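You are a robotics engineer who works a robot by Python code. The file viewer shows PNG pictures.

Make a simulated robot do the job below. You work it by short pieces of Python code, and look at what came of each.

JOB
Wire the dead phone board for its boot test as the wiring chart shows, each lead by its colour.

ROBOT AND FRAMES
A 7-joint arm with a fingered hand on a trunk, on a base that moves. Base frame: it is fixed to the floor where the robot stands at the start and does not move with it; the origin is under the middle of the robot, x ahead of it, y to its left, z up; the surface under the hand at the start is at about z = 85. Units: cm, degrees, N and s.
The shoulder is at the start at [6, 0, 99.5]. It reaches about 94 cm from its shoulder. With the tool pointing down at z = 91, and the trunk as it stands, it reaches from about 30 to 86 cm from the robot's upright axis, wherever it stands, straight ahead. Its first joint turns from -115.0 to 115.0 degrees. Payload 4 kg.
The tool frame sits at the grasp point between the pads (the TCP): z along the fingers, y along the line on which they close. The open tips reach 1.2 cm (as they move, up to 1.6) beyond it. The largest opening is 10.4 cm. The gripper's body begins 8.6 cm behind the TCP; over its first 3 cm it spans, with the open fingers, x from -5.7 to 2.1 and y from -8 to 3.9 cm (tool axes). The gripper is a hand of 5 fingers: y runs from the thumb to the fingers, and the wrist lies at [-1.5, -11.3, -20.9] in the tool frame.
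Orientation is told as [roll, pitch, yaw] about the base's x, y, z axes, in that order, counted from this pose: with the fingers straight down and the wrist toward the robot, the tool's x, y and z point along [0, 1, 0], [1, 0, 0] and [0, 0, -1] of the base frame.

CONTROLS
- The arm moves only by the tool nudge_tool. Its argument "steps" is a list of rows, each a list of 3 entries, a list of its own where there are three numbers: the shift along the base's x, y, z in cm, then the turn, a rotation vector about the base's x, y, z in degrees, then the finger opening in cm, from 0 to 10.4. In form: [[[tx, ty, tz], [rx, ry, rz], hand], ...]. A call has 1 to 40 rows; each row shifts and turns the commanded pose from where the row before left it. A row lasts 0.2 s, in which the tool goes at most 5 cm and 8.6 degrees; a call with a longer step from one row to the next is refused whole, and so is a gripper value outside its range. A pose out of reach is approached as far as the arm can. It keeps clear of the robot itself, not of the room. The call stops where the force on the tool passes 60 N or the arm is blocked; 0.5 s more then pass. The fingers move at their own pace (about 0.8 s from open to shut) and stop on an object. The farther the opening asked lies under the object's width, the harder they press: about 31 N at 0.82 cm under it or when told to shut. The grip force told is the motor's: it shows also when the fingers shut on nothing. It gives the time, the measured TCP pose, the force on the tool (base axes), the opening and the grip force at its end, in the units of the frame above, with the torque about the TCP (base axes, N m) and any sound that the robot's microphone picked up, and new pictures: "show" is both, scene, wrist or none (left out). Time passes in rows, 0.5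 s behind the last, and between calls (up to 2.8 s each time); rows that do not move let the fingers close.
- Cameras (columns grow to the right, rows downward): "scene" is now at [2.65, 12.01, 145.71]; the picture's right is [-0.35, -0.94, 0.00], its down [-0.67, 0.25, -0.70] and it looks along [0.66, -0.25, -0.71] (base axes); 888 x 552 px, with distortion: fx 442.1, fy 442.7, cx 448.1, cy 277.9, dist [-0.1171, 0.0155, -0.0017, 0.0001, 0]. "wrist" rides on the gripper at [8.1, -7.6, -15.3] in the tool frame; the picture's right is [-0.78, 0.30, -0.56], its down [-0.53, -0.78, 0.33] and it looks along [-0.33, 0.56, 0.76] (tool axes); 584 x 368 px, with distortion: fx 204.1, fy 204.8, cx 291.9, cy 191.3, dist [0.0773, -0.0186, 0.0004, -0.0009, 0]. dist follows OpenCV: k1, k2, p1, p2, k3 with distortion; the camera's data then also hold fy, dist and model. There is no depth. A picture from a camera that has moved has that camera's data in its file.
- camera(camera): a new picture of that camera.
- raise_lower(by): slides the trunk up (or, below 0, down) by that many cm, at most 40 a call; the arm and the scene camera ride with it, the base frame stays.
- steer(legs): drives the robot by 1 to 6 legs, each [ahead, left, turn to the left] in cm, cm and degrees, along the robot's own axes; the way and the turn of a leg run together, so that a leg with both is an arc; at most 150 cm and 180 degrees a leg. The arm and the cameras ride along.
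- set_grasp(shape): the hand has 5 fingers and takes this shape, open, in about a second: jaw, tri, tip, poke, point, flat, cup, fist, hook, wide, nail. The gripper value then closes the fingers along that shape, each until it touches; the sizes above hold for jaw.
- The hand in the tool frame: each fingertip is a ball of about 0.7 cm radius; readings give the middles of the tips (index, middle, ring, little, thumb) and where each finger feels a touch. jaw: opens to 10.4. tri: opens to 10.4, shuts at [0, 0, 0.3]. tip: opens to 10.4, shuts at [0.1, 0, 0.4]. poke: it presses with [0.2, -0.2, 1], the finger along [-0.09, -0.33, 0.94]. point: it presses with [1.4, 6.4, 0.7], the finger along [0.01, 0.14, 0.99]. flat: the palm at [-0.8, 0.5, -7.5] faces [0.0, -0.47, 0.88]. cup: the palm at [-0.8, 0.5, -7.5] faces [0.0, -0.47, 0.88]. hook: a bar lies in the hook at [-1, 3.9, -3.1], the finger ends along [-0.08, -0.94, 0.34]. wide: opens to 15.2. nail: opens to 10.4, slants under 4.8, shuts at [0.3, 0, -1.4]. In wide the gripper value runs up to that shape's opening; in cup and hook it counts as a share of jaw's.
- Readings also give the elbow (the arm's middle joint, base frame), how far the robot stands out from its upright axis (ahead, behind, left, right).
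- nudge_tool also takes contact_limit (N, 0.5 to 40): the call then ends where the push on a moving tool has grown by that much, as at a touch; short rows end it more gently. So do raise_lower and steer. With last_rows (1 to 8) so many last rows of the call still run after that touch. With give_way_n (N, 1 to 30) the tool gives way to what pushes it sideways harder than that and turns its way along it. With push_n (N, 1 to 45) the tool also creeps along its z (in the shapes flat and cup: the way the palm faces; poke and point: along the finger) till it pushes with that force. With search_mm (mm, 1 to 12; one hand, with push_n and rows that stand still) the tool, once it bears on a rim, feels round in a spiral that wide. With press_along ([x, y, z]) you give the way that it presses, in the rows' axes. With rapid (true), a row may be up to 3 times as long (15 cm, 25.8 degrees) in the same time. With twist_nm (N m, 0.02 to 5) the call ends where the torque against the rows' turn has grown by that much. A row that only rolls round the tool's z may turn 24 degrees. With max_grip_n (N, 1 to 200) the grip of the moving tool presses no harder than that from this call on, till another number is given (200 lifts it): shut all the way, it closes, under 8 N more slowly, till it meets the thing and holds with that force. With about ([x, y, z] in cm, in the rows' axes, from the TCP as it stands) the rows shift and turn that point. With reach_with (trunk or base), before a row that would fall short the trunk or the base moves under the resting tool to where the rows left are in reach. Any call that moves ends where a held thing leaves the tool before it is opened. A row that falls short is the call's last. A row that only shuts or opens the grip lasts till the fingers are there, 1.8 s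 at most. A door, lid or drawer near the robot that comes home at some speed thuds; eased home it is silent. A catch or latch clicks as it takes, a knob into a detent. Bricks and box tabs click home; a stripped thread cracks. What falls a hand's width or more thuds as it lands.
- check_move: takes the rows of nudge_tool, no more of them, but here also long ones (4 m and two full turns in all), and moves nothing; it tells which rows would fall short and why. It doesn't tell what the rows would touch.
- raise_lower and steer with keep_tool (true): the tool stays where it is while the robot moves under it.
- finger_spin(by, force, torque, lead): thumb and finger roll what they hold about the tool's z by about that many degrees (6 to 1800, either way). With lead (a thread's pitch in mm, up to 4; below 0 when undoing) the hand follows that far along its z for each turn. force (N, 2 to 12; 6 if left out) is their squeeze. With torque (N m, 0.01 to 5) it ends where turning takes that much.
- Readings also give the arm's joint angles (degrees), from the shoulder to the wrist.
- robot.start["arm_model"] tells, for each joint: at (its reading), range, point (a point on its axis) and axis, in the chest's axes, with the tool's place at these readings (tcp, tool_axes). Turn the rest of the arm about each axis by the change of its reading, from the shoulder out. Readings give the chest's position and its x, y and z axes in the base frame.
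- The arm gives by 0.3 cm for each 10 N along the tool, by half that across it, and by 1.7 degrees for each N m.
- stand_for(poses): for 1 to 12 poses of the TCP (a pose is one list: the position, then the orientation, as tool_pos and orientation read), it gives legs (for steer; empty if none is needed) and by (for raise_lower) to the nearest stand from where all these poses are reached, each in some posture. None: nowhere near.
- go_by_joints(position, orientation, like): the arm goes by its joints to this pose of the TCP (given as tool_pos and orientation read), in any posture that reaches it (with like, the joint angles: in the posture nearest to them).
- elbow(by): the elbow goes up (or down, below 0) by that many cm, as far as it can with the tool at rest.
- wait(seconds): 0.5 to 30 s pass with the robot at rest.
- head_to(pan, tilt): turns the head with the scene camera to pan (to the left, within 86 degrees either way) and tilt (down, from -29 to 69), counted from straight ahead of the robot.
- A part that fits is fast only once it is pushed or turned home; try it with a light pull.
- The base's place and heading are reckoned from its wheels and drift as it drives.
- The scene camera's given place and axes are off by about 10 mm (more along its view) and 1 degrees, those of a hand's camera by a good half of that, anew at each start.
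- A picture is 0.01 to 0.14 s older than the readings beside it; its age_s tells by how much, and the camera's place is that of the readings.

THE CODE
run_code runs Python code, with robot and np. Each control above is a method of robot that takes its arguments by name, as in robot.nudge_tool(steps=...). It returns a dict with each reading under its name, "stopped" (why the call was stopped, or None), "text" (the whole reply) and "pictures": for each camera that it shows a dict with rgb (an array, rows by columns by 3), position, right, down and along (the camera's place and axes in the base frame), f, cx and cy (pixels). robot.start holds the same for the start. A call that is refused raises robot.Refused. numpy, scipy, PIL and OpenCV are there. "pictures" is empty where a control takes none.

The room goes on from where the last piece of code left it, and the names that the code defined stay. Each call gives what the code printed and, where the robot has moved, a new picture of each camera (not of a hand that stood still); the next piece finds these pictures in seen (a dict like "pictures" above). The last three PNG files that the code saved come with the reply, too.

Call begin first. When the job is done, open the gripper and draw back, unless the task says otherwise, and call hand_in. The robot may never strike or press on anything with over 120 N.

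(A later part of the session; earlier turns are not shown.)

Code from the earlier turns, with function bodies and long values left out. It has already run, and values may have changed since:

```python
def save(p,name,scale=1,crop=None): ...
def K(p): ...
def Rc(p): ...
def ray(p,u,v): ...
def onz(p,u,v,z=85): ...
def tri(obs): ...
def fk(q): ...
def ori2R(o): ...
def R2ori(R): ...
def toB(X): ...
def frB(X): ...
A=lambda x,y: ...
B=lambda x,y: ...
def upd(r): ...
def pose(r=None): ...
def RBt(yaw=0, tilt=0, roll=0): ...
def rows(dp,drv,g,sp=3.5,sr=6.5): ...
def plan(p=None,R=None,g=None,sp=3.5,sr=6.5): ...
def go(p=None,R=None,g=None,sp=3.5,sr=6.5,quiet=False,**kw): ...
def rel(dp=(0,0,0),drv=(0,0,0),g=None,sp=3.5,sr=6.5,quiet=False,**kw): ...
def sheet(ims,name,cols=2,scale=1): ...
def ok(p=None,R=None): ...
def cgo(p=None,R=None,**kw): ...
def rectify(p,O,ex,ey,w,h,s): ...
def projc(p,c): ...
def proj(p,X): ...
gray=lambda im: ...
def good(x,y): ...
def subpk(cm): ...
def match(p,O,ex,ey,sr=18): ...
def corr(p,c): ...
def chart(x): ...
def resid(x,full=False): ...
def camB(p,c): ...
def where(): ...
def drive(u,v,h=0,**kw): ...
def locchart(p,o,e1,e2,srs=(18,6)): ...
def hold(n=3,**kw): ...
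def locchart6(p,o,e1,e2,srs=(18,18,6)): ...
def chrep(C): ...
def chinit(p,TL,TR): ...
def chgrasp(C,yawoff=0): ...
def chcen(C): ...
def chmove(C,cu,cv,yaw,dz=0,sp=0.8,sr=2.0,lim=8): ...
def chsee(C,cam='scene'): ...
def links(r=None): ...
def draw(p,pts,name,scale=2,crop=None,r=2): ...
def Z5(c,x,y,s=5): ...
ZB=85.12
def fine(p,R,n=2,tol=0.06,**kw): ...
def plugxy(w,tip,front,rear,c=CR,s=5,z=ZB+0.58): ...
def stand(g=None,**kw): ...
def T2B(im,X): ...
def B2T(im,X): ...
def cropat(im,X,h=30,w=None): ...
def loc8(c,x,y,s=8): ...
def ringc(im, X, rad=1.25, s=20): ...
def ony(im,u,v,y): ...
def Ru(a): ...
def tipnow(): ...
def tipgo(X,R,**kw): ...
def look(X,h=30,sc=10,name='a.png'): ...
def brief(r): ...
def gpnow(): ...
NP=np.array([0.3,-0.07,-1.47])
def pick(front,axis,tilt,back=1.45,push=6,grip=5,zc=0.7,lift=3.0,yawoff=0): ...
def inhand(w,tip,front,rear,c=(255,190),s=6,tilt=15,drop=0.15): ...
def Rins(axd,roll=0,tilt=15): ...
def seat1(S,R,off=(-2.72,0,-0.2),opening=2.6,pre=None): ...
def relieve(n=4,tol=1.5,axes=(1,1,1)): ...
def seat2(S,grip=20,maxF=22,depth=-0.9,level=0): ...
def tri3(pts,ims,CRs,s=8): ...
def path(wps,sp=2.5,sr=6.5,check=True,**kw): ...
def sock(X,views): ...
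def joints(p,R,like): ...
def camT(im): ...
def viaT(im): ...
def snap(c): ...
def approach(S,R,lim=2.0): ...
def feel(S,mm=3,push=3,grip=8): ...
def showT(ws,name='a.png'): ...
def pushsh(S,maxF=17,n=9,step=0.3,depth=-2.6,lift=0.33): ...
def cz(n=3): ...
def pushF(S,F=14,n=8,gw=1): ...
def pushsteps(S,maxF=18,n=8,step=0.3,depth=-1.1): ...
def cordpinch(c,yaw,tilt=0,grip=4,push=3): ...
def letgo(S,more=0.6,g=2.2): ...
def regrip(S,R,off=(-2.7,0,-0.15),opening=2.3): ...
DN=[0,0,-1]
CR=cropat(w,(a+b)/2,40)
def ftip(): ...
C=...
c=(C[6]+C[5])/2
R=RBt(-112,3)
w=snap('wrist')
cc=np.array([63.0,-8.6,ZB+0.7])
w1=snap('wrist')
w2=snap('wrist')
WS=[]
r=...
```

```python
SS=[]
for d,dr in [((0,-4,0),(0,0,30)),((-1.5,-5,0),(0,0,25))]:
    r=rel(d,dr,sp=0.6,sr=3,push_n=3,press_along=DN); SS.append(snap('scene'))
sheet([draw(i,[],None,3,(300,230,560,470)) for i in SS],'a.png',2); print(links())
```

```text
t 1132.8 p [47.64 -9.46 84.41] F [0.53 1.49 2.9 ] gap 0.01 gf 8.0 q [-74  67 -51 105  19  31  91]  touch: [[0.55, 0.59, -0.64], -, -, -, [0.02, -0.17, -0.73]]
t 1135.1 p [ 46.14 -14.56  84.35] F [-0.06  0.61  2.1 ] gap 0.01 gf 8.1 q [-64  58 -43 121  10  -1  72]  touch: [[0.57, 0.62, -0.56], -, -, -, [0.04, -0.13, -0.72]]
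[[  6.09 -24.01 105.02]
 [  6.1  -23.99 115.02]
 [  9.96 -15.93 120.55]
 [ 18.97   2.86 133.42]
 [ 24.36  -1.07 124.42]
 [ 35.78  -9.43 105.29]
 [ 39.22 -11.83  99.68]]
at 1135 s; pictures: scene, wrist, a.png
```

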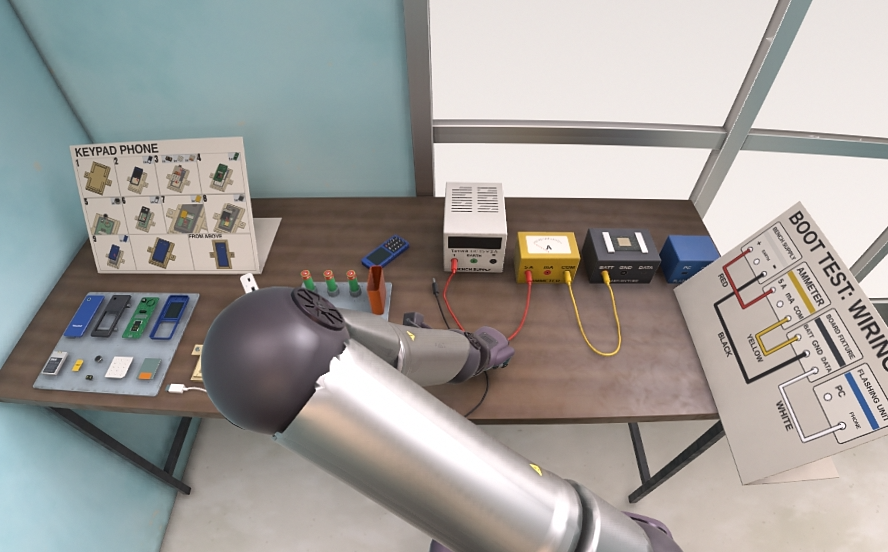

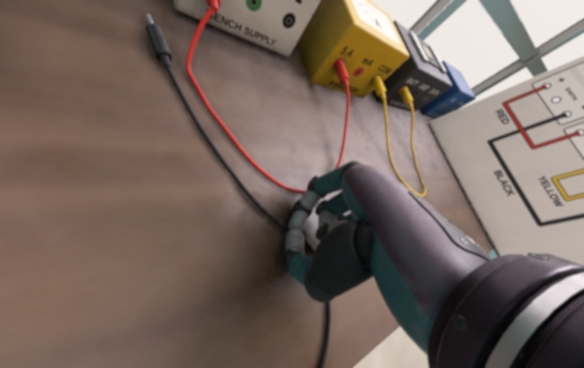

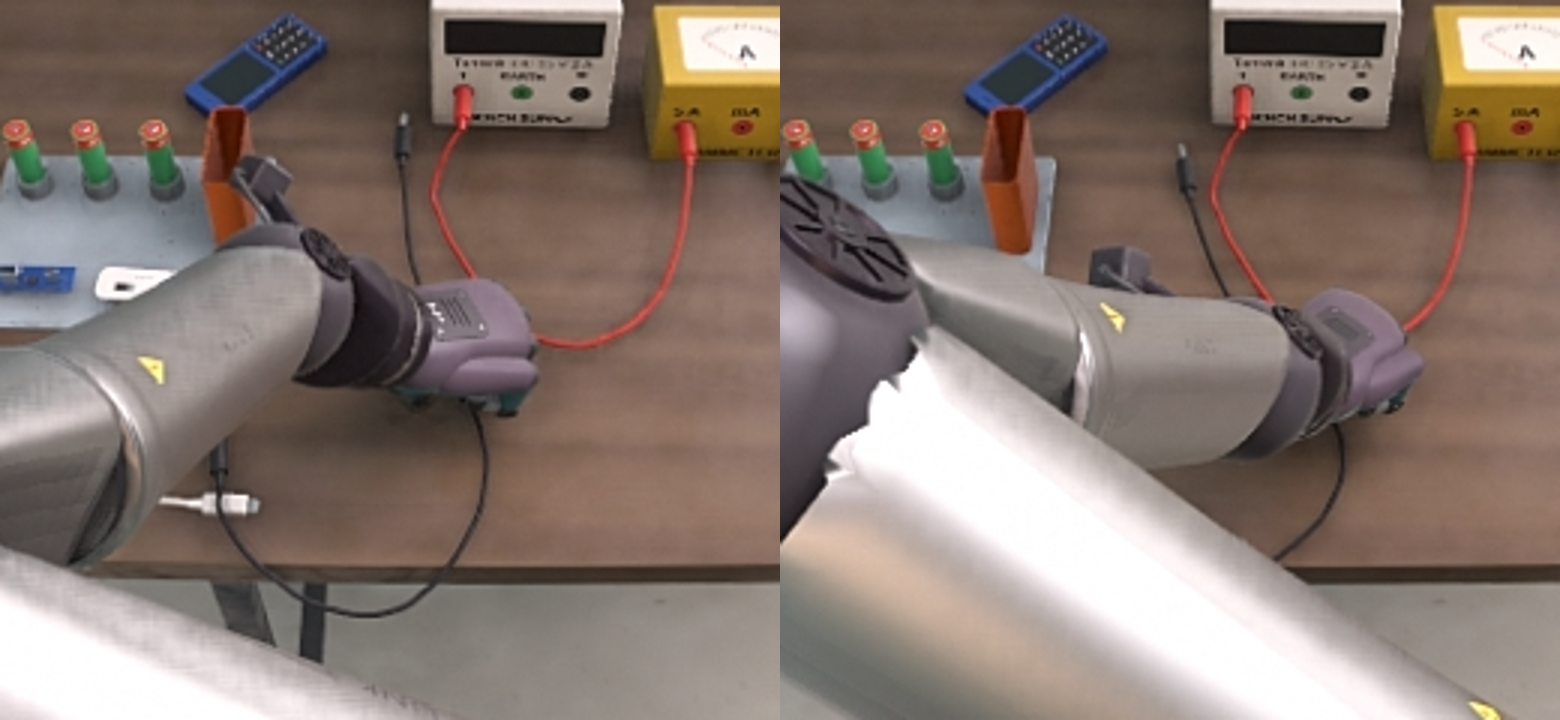

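```python
r=rel((-2,-3,0),sp=0.6,push_n=3,press_along=DN)
rel([0,0,0.2],g=1.6,quiet=True); rel([0,0,4],sp=1,quiet=True)
cgo([52,-24,100],RBt(-40,8),sp=2.5)
r=upd(robot.elbow(by=12)); print(links())
s=snap('scene'); w=snap('wrist'); save(s,'a.png',3,(280,200,640,470)); save(w,'b.png',2)
```

```text
t 1137.0 p [ 44.24 -17.35  84.32] F [0.78 1.35 1.8 ] gap 0.01 gf 8.2 q [-62  57 -42 126   9  -7  70]  touch: [[0.58, 0.56, -0.6], -, -, -, [0.06, -0.21, -0.68]]
t 1141.0 p [ 51.86 -23.8  100.03] F [-0.92 -0.04  0.  ] gap 1.63 gf 0.1 q [-49  30 -50 120  -3   8  54] 
[[  6.19 -24.01 105.01]
 [  6.19 -24.   115.01]
 [  9.67 -21.5  124.61]
 [ 17.79 -15.69 146.98]
 [ 24.98 -17.03 138.5 ]
 [ 40.25 -19.89 120.47]
 [ 44.   -22.   114.95]]
at 1142 s; pictures: scene, wrist, a.png, b.png
```

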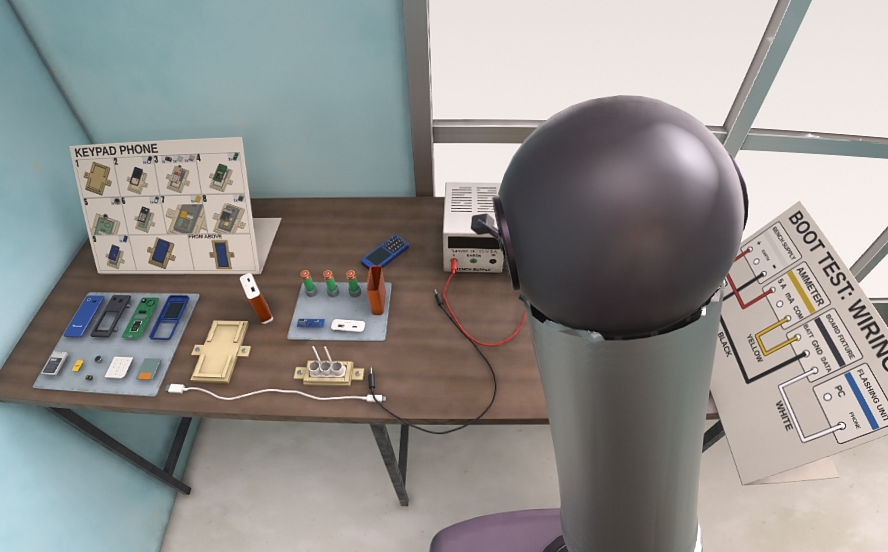

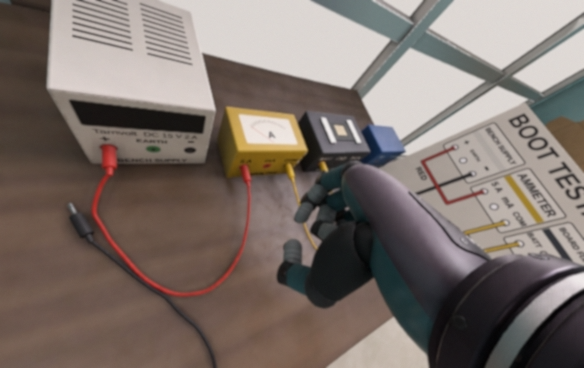

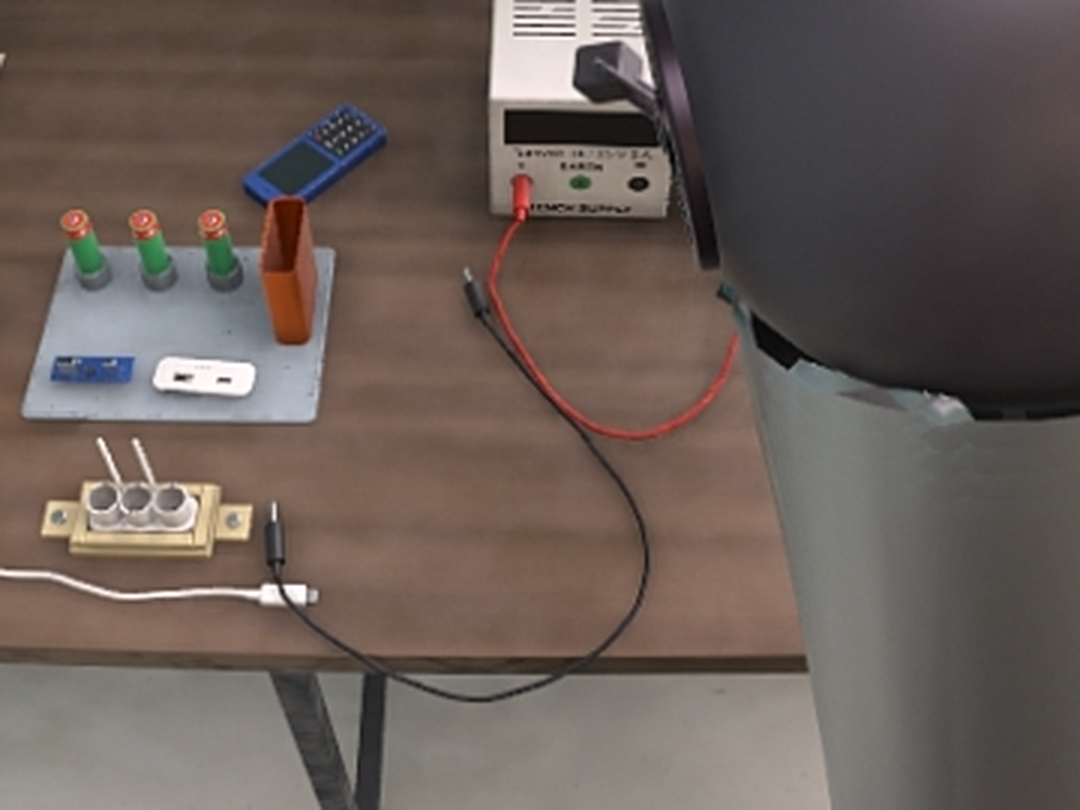

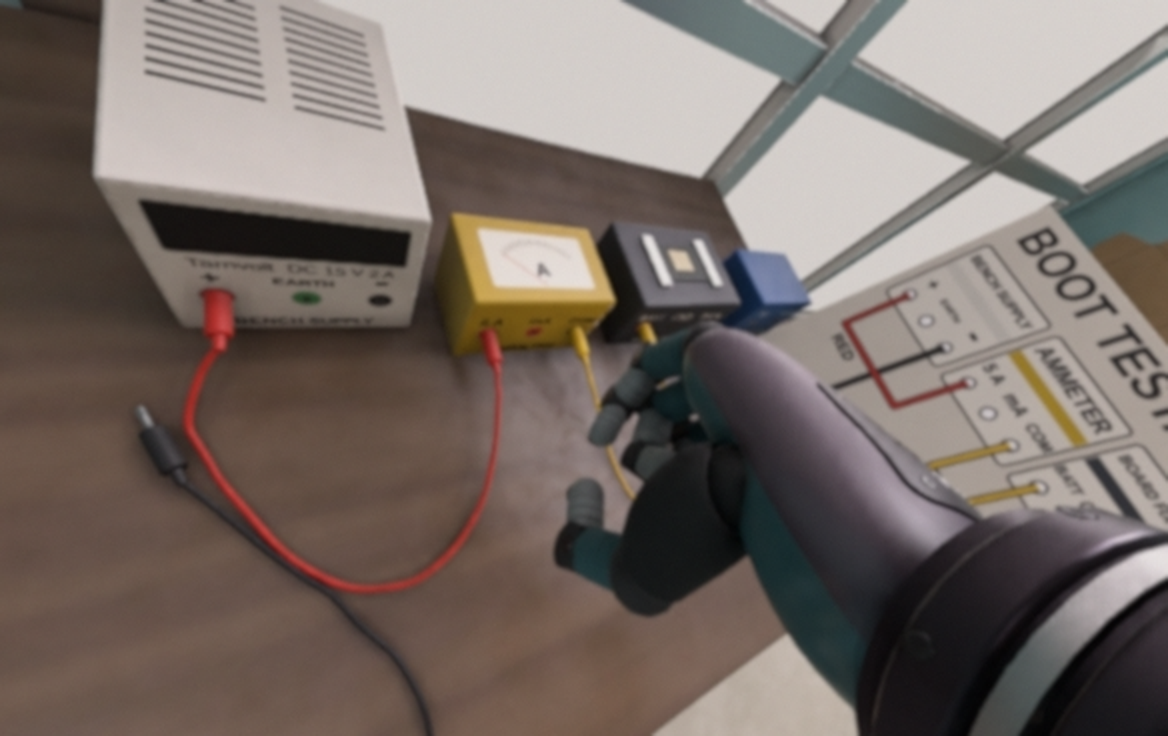

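```python
C=[onz(w,x/2,y/2,ZB+0.2) for x,y in [(300,568),(340,585),(385,590),(430,572),(465,535)]]
for c in C: print(c)
print(tri([(s,280+493/3,200+290/3),(w,95,212.5)]))
print(tri([(s,280+600/3,200+432/3),(w,170,292.5)]))
c=C[2]; d=C[1]-C[3]; yaw=np.degrees(np.arctan2(d[1],d[0]))-90; print(yaw)
```

```text
[ 52.73 -12.43  85.32]
[ 51.08 -14.2   85.32]
[ 49.9  -16.42  85.32]
[ 49.94 -19.08  85.32]
[ 51.44 -21.73  85.32]
(array([62.78, -8.19, 84.49]), [0.7, 1.7])
(array([ 51.04, -14.79,  83.98]), [2.9, 5.7])
-13.105040455734468
at 1142 s; pictures: none, as the robot has not moved
```

```python
cgo([50,-19,93],RBt(0,5),sp=2,sr=5)
w1,w2=cordpinch((49.95,-19.1),8,5,grip=6)
r=rel((1.5,-6.5,0),sp=0.6,push_n=3,press_along=DN); w3=snap('wrist')
rel([0,0,0.2],g=2.2,quiet=True); rel([0,0,5],sp=1,quiet=True)
cgo([56,-12,96],RBt(-50,12),sp=2,sr=5)
w=snap('wrist')
sheet([draw(i,[],None,1.3) for i in (w2,w3)],'a.png',2); save(w,'b.png',3)
```

```text
t 1144.5 p [ 50.14 -19.16  93.02] F [-0.14 -0.24 -0.7 ] gap 1.63 gf 0.1 q [-43  40 -46 124 -57 -27  78] 
t 1149.2 p [ 50.14 -19.07  84.31] F [-0.02  0.41  2.25] gap 1.62 gf 0.0 q [-38  59 -43 121 -44 -44  65]  touch: [[0.34, 1.63, -0.79], -, -, -, [-0.19, -1.2, -0.78]]
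t 1151.0 p [ 50.19 -19.29  84.21] F [ 0.57 -0.29  1.82] gap 0.14 gf 5.9 q [-38  59 -43 121 -44 -44  65]  touch: [-, -, -, -, [-0.08, -0.43, -0.8]]
t 1153.9 p [ 51.69 -25.54  84.27] F [-0.5  0.7  4.6] gap 0.0 gf 5.8 q [-28  61 -44 117 -51 -49  64]  touch: [[0.7, 0.63, -0.83], -, -, -, [-0.04, -0.38, -0.77]]
t 1159.3 p [ 55.89 -11.94  95.76] F [-1.19  0.2  -0.3 ] gap 2.19 gf 0.0 q [-54  42 -38 107 -28  21 107]
at 1159 s; pictures: scene, wrist, a.png, b.png
```

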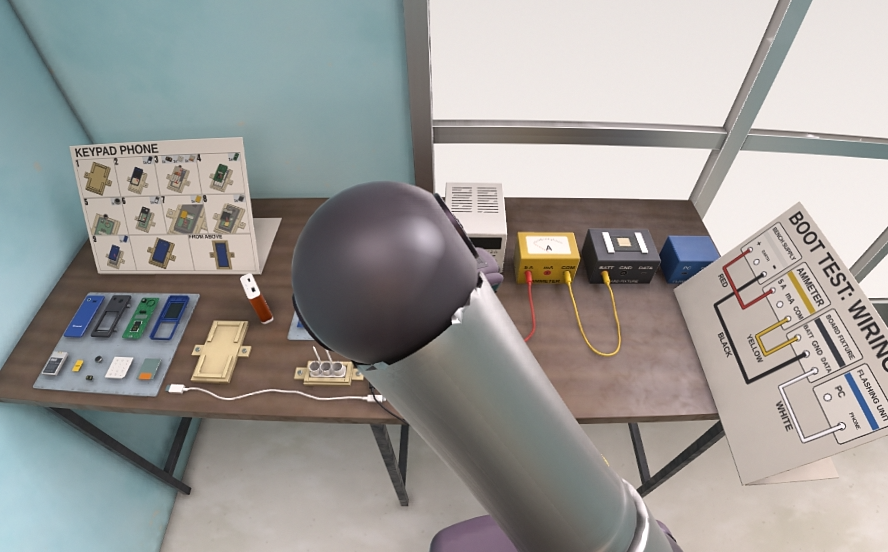

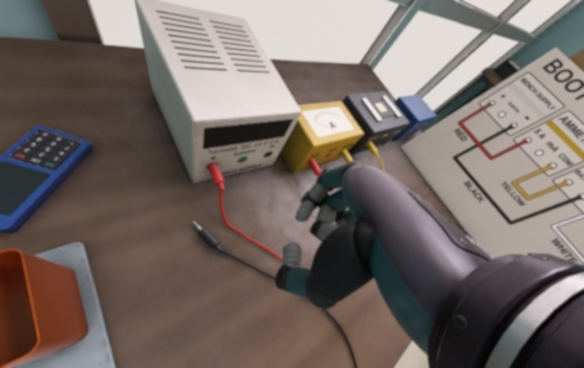

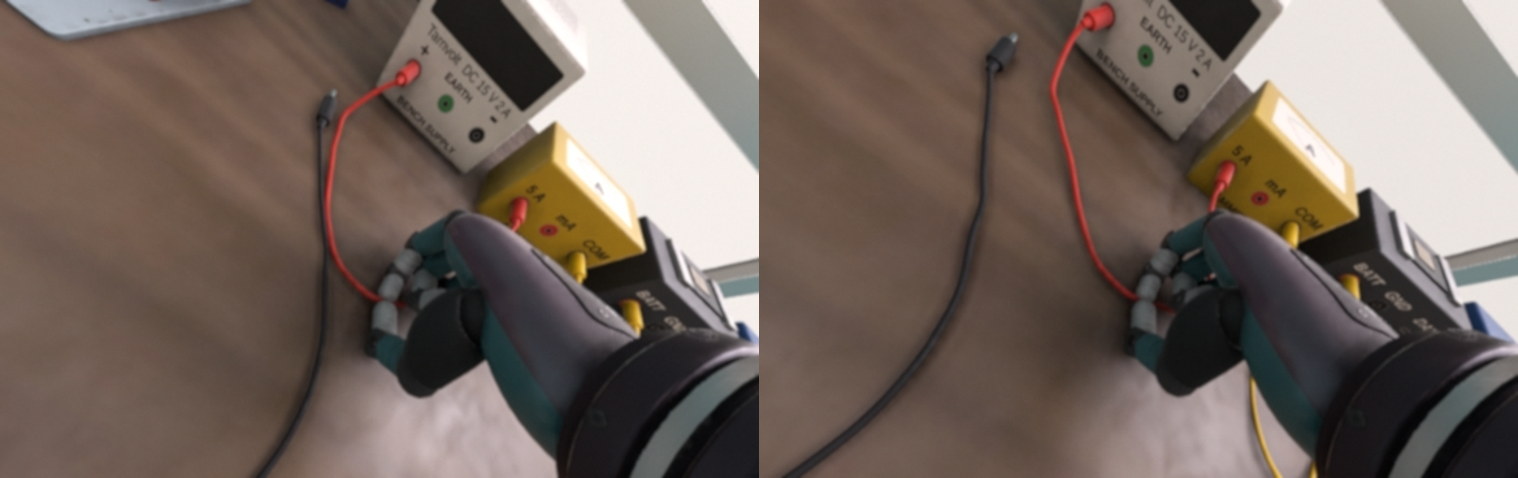

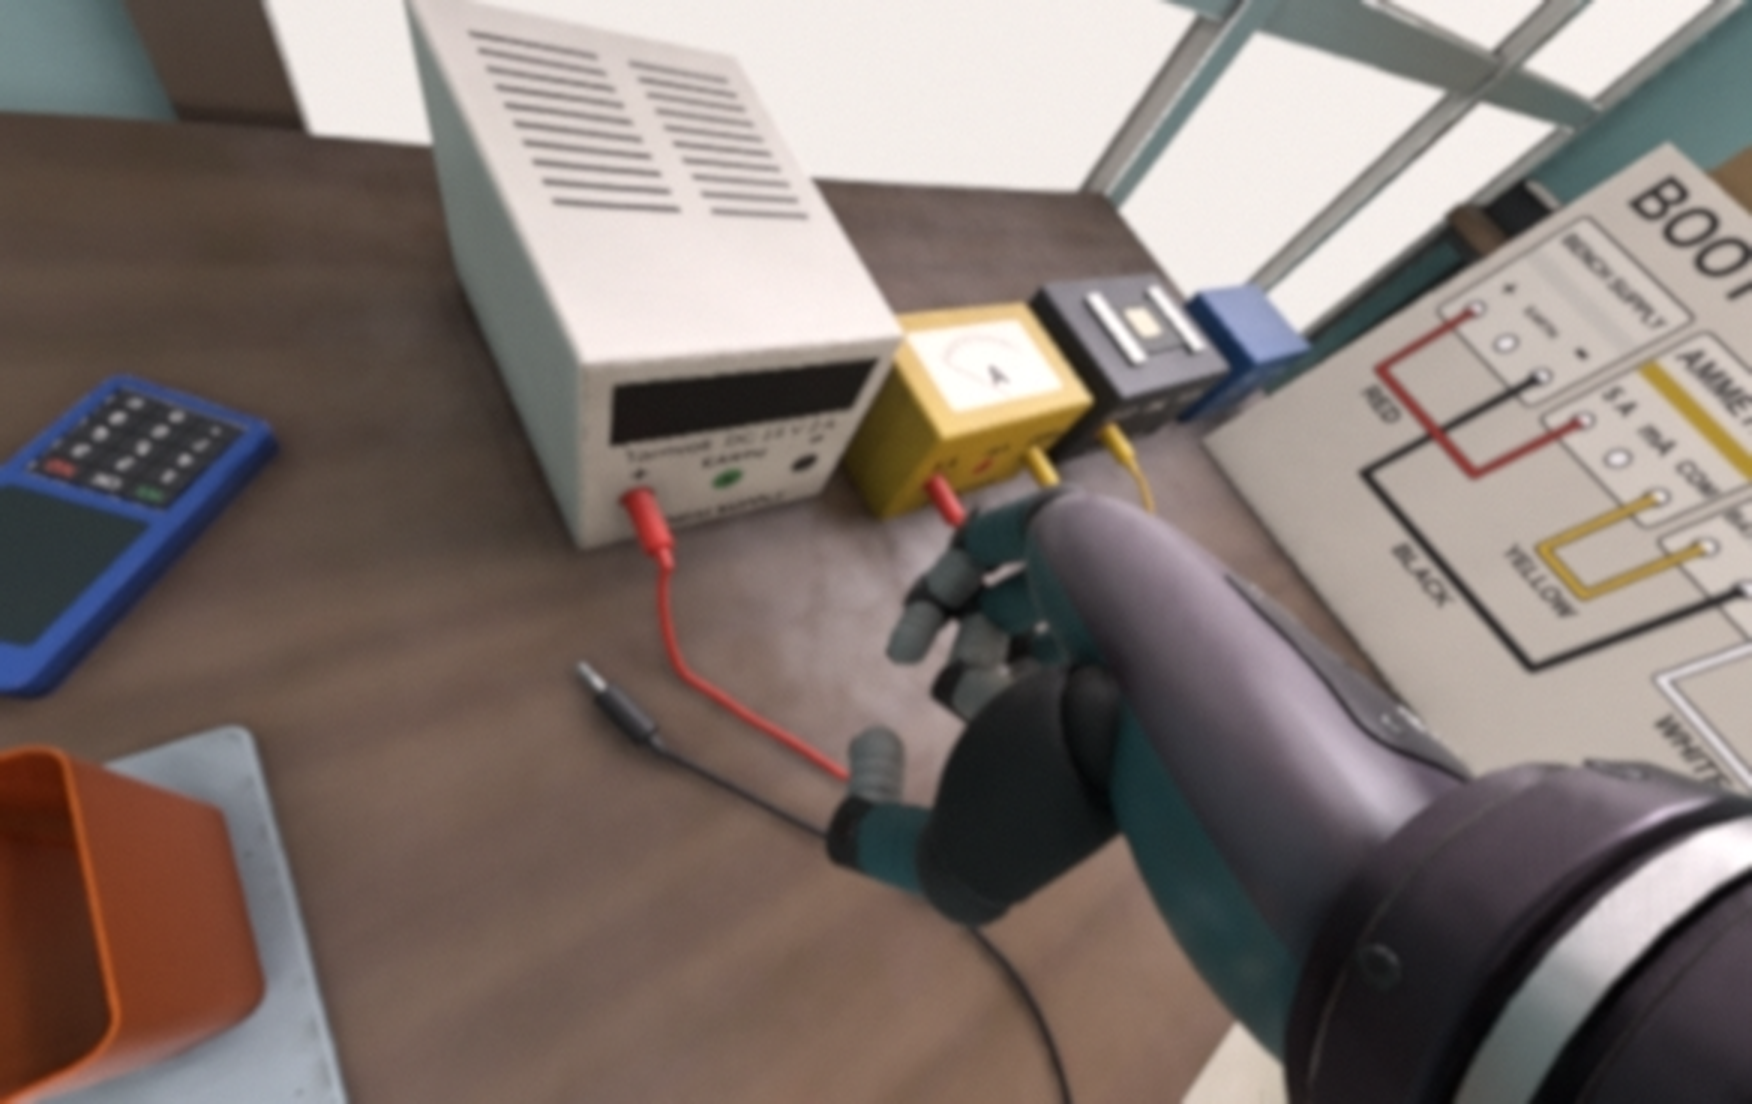

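```python
P0=[onz(w,x/3,y/3,ZB+0.6) for x,y in [(580,665),(603,693),(648,735)]]; print(P0, onz(w,690/3,682/3,ZB+.2), onz(w,770/3,732/3,ZB+.2))
rel([-4,0,4],sp=2,quiet=True)
drive(6,-28,0)
cgo([52,-21,95],RBt(-45,15),sp=2,sr=4); v1=snap('wrist')
cgo([55,-17,91],RBt(-70,15),sp=2,sr=4); v2=snap('wrist')
cgo([56,-9,93],RBt(-72,15),sp=2,sr=4); v3=snap('wrist')
SM=sock([68.5,-18.22,89.2],[v1,v2,v3])
sheet([draw(i,[SM],None,8,cropat(i,SM,22)) for i in (v1,v2,v3)],'b.png',3)
ax=P0[0]-P0[2]; yaw=np.degrees(np.arctan2(ax[1],ax[0]))-90; print(yaw)
R=RBt(yaw,15); c=(P0[1]+P0[2])/2
cgo(c+[0,0,4]-R@NP,R,sp=1,sr=4,contact_limit=2.5)
w=snap('wrist'); print(CR,links()); save(draw(w,P0,None,5,CR),'a.png')
```

```text
[array([63.74, -6.3 , 85.72]), array([62.24, -6.65, 85.72]), array([59.84, -7.53, 85.72])] [ 61.28 -10.06  85.32] [ 57.62 -12.3   85.32]
base (array([  5.58, -27.61]), 0.09999999999999964) None
t 1163.2 p [ 51.86 -21.18  95.17] F [0.26 0.17 0.7 ] gap 2.19 gf 0.1 q [-70  40 -58 132 -38  -3 116] 
t 1165.1 p [ 55.22 -16.65  90.75] F [0.36 0.2  0.  ] gap 2.19 gf 0.0 q [-65  50 -43 114 -22  23 130] 
t 1166.7 p [55.7  -9.07 92.84] F [-0.37  0.21  0.7 ] gap 2.19 gf 0.0 q [-69  49 -40 104 -17  38 130] 
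[ 68.57 -18.87  89.2 ] [0.7, 0.6, 0.7]
-72.46474513115824
t 1170.2 p [61.34 -7.18 88.13] F [ 0.41  0.01 -0.6 ] gap 2.19 gf 0.0 q [-61  60 -36  90 -15  40 130] 
(226, 199, 306, 279) [[ 12.07 -27.47 104.98]
 [ 12.07 -27.46 114.98]
 [ 16.44 -19.51 120.3 ]
 [ 26.63  -0.99 132.69]
 [ 34.52  -0.15 124.79]
 [ 51.29   1.64 107.99]
 [ 53.94  -1.96 102.6 ]]
at 1170 s; pictures: scene, wrist, b.png, a.png
```

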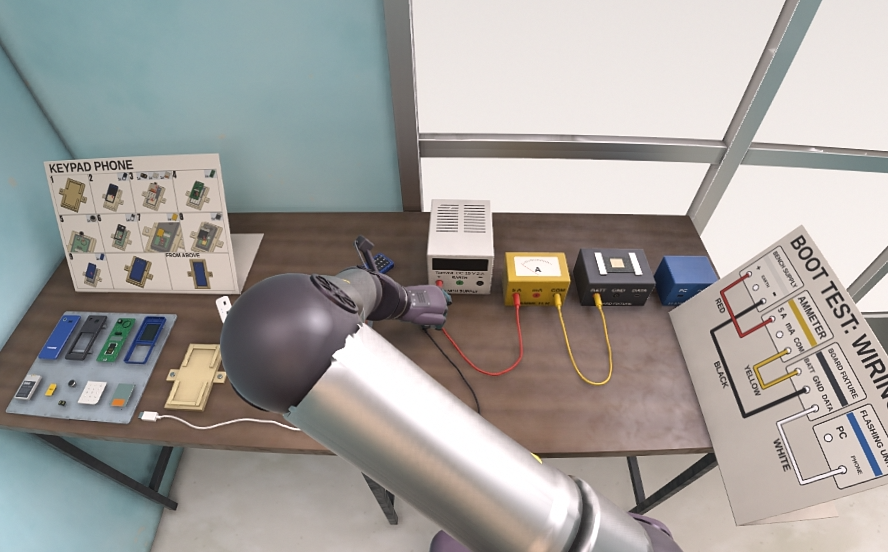

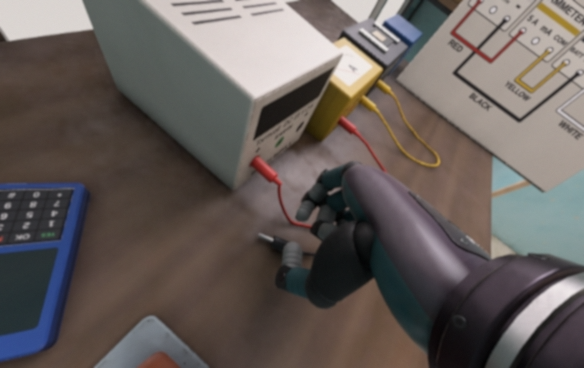

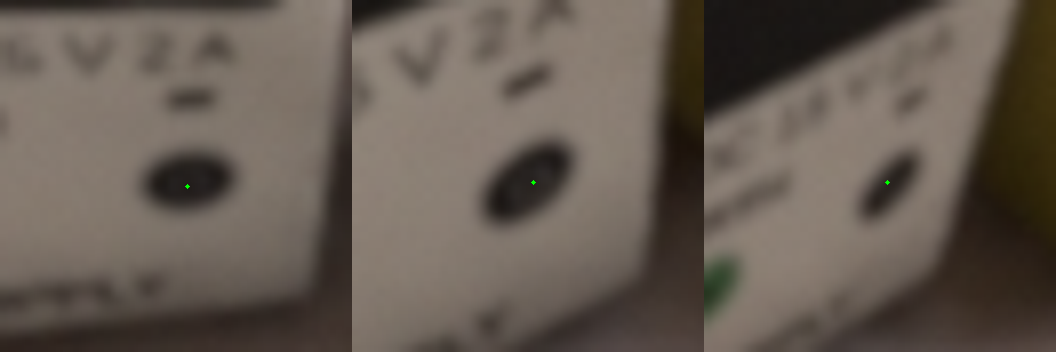

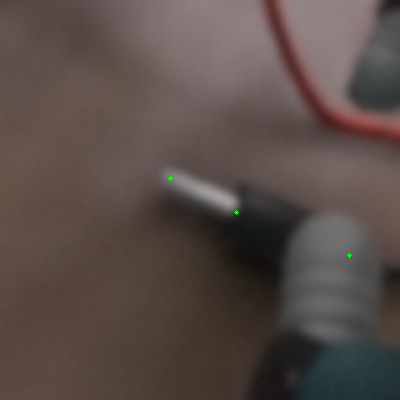

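```python
P=[onz(w,*Z5(CR,*a,5),ZB+0.6) for a in [(166,176),(238,213)]]; print(P)
ax=(P0[0]-P0[2])
W=pick(P[1],ax,tilt=15,push=5)
```

```text
[array([63.82, -6.28, 85.72]), array([62.2 , -6.67, 85.72])]
t 1173.3 p [61.03 -7.16 84.6 ] F [ 0.61 -0.35  1.  ] gap 2.19 gf 0.0 q [-61  64 -34  90 -14  37 132] 
t 1175.5 p [60.91 -7.22 84.4 ] F [-0.59  0.33  4.56] gap 2.2 gf 0.0 q [-61  64 -34  89 -14  36 132]  touch: [[-0.14, 1.45, -0.72], -, -, -, [-0.18, -2.08, -0.69]]
pinch pt err [-0.01 -0.09  0.08]
t 1177.3 p [61.03 -7.37 84.29] F [ 0.97 -1.33  4.58] gap 0.73 gf 5.1 q [-61  65 -35  89 -14  36 132]  touch: [[0.04, 0.58, -1.29], -, -, -, [0.39, -0.71, -1.41]]
t 1178.7 p [60.97 -7.1  87.07] F [ 0.37 -0.21 -0.1 ] gap 0.6 gf 3.3 q [-61  61 -35  91 -14  38 130]  touch: [[0.25, 0.39, -1.18], -, -, -, [0.26, -0.71, -1.26]]
[0.28, 1.02, -1.24] [0.3, -1.3, -1.46]
at 1179 s; pictures: scene, wrist, a.png
```

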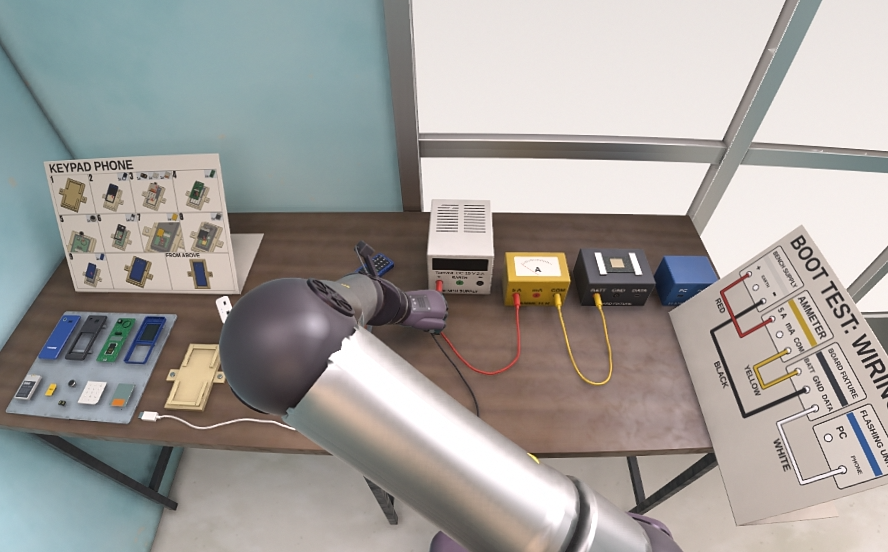

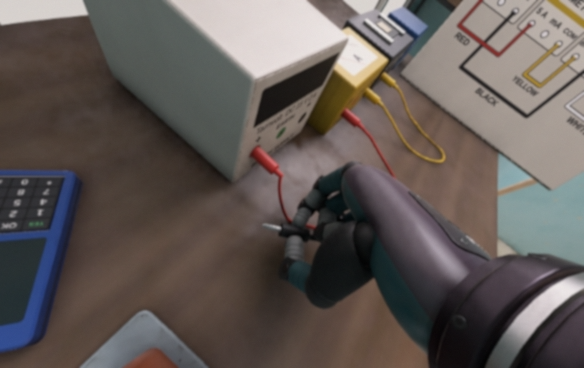

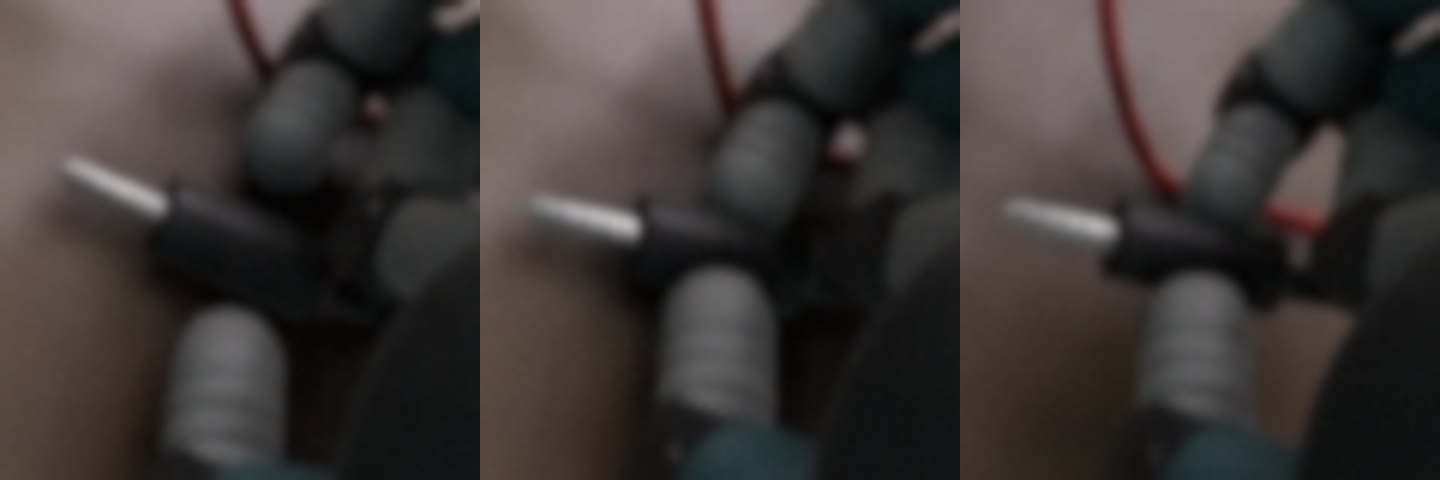

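```python
o=inhand(W[2],(45,208),(158,234),(325,275),tilt=15,drop=0.2)
TIP=o[0]; AXD=(o[0]-o[2])/np.linalg.norm(o[0]-o[2]); print(AXD)
rel([-1.5,0,3],sp=0.8,quiet=True)
R=RBt(-85,15)
tipgo(SM+[-6,0,0.5],R,sp=1,sr=2)
r=upd(robot.elbow(by=-6)); print(links())
w=snap('wrist'); s=snap('scene')
save(draw(w,[],None,6,(255,190,335,270)),'a.png'); c_=cropat(s,tipnow(),40); print(c_); save(draw(s,[tipnow()],None,8,c_),'b.png')
```

```text
level-plane [array([ 3.22, -0.67, -0.48]), array([ 1.62, -0.33, -0.91]), array([-0.91,  0.18, -1.59])] 1.6944832961973224 2.6640346971020117
y-plane [array([ 2.77, -0.1 ,  0.78]), array([ 1.4 , -0.1 , -0.44]), array([-0.56, -0.1 , -2.1 ])]
[ 0.95 -0.19  0.25]
t 1183.2 p [ 59.78 -19.7   88.36] F [-0.83  0.4  -0.5 ] gap 0.6 gf 3.0 q [-54  57 -39 101 -13  34 130]  touch: [[0.21, 0.43, -1.18], -, -, -, [0.36, -0.83, -1.33]]
[[ 12.06 -27.48 105.  ]
 [ 12.07 -27.46 115.  ]
 [ 16.16 -18.71 119.12]
 [ 25.73   1.7  128.73]
 [ 34.12  -1.77 122.16]
 [ 51.93  -9.16 108.21]
 [ 53.71 -13.23 102.8 ]]
(441, 263, 521, 343)
at 1185 s; pictures: scene, wrist, a.png, b.png
```

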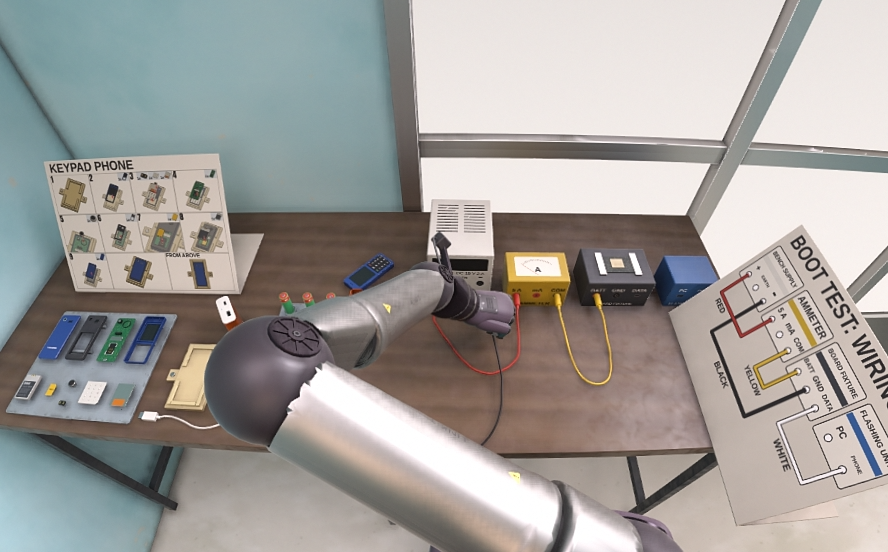

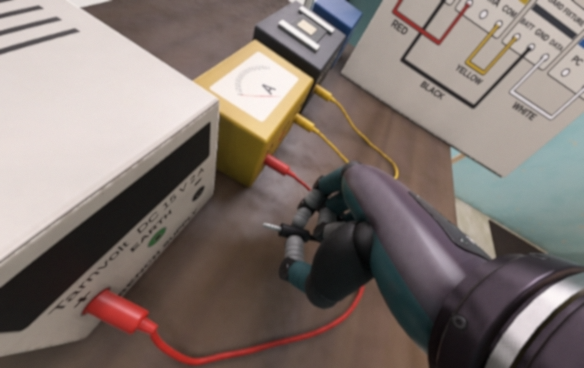

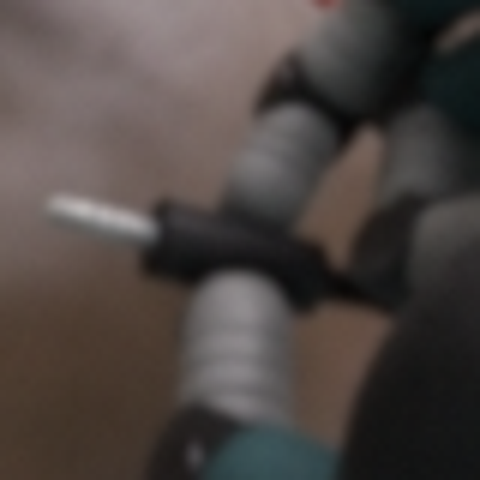

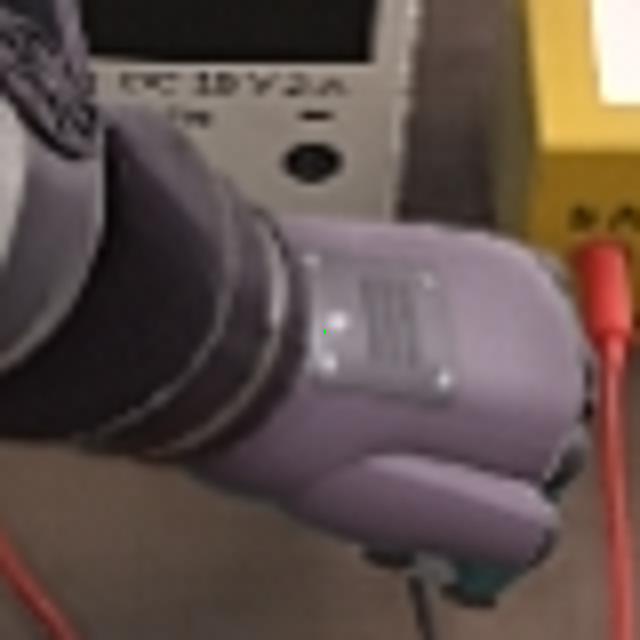

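```python
o=inhand(w,(45,203),(157,234),(322,277),tilt=15,drop=0.2)
TIP=o[0]; AXD=(o[0]-o[2])/np.linalg.norm(o[0]-o[2])
Ri=Rins(AXD,0)
tipgo(SM+[-2.5,0,0],Ri,sp=0.7,sr=2,contact_limit=2.5)
w=snap('wrist'); SM2=sock(SM,[v1,v2,w]); 
save(draw(w,[SM,tipnow()],None,7,(225,170,325,270)),'a.png'); print(tipnow()-SM)
```

```text
level-plane [array([ 3.25, -0.6 , -0.47]), array([ 1.63, -0.33, -0.91]), array([-0.87,  0.13, -1.58])] 1.6948043478635706 2.632770818495687
y-plane [array([ 2.86, -0.1 ,  0.63]), array([ 1.4 , -0.1 , -0.43]), array([-0.59, -0.1 , -2.  ])]
t 1186.6 p [ 62.96 -19.07  87.64] F [-0.46 -0.23 -0.7 ] gap 0.6 gf 3.1 q [-60  73 -57  86  21  52 117]  touch: [[0.21, 0.48, -1.25], -, -, -, [0.34, -0.73, -1.31]]
[ 68.6  -18.95  89.25] [0.2, 1.3, 2.0]
[-2.54 -0.12 -0.25]
at 1187 s; pictures: scene, wrist, a.png
```

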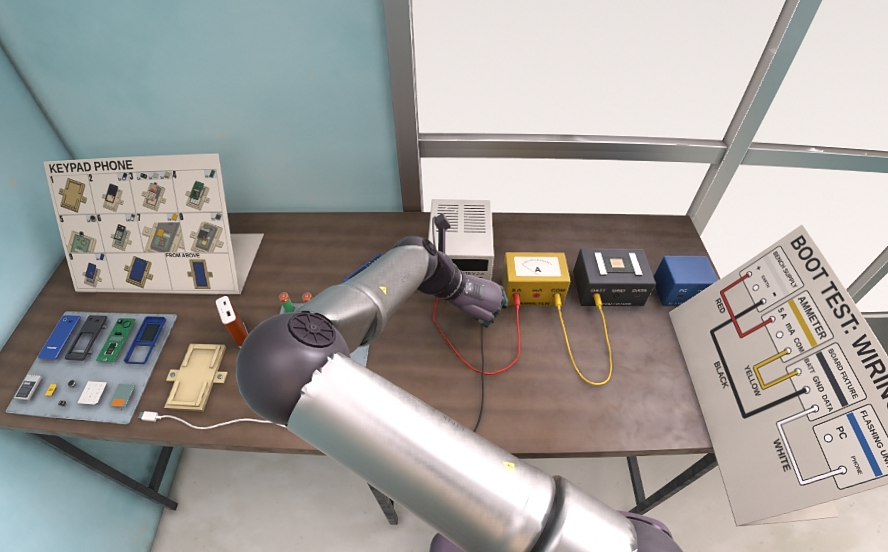

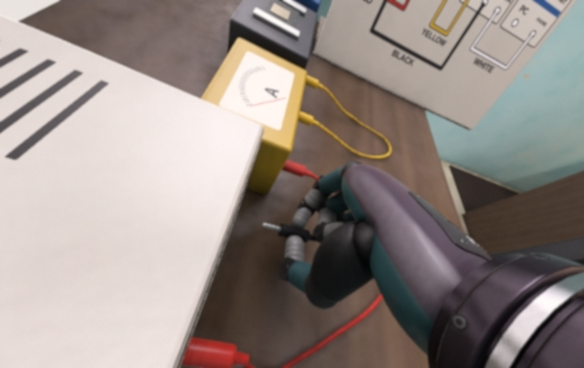

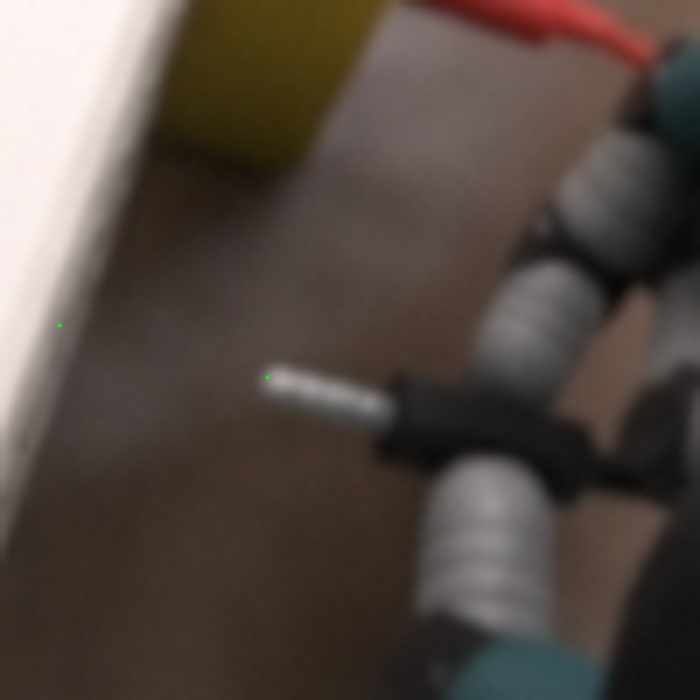

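```python
w=approach(SM,Ri)
save(draw(w,[SM,tipnow()],None,7,(235,180,335,280)),'a.png')
```

```text
pre [-0.7   0.02  0.11]
t 1191.6 p [ 65.94 -18.89  87.9 ] F [-0.13  0.48  0.2 ] gap 0.61 gf 2.7 q [-56  75 -57  80  21  55 117] stopped in row 15: the force on the tool changed by as much as was asked touch: [[0.23, 0.44, -1.2], -, -, -, [0.32, -0.7, -1.35]]
tip [0.45 0.06 0.01]
at 1192 s; pictures: scene, wrist, a.png
```

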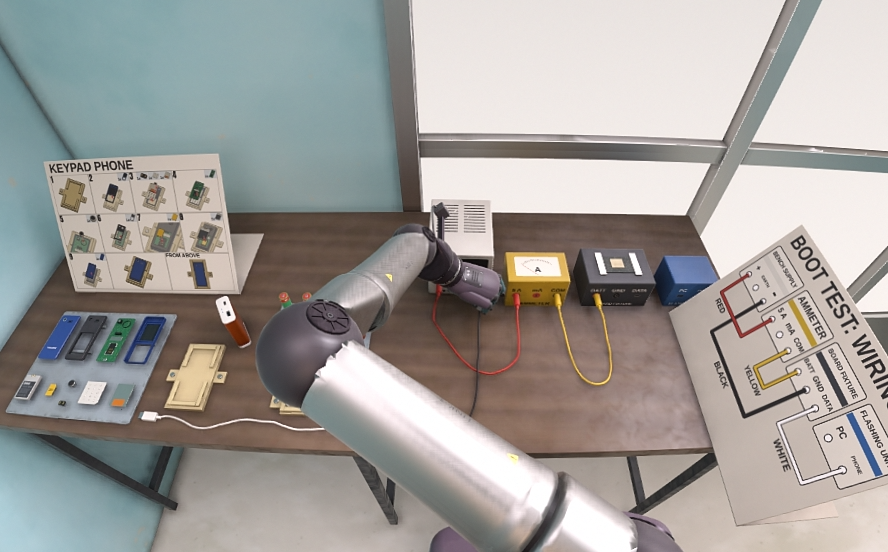

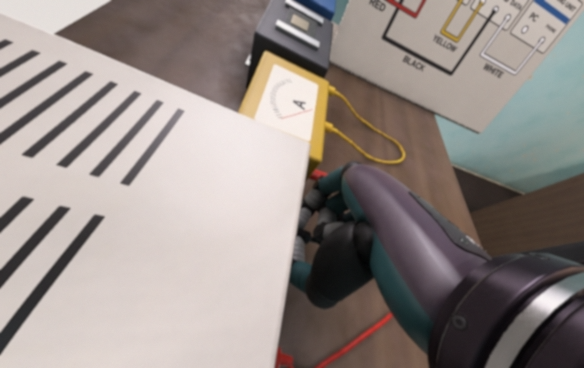

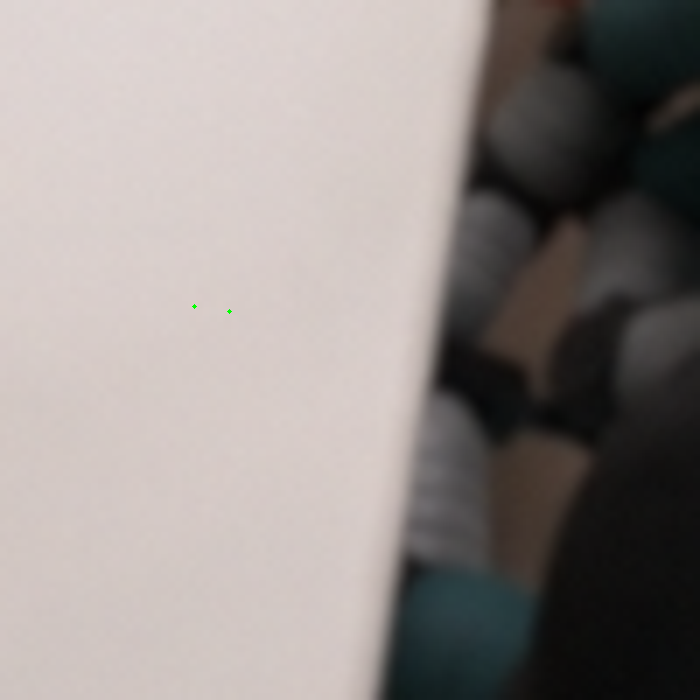

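```python
wa=snap('wrist')
r=rel([0.5,0,0],sp=0.1,contact_limit=3); print(tipnow()-SM); wb=snap('wrist')
r=rel([0,0.25,0],sp=0.1,contact_limit=3); print(tipnow()-SM); wc=snap('wrist')
r=rel([0,-0.25,0],sp=0.1,contact_limit=3); print(tipnow()-SM); wd=snap('wrist')
sheet([draw(i,[],None,8,(285,205,335,265)) for i in (wa,wb,wc,wd)],'a.png',4)
```

```text
t 1193.4 p [ 66.31 -18.84  87.9 ] F [-0.59  0.67 -1.4 ] gap 0.6 gf 5.2 q [-56  75 -57  79  21  55 117] stopped in row 5: the force on the tool changed by as much as was asked touch: [[0.22, 0.35, -1.08], -, -, -, [0.45, -0.76, -1.24]]
[0.81 0.11 0.01]
t 1194.2 p [ 66.16 -18.67  87.86] F [ 0.03 -0.51  0.2 ] gap 0.61 gf 3.1 q [-56  75 -57  79  21  55 117]  touch: [[0.29, 0.38, -1.19], -, -, -, [0.34, -0.66, -1.23]]
[ 0.66  0.27 -0.03]
t 1195.0 p [ 66.15 -18.8   87.88] F [-0.77  0.93  0.5 ] gap 0.61 gf 2.3 q [-56  75 -57  79  21  55 117]  touch: [[0.15, 0.3, -1.1], -, -, -, [0.34, -0.73, -1.18]]
[ 0.65  0.15 -0.01]
at 1195 s; pictures: scene, wrist, a.png
```

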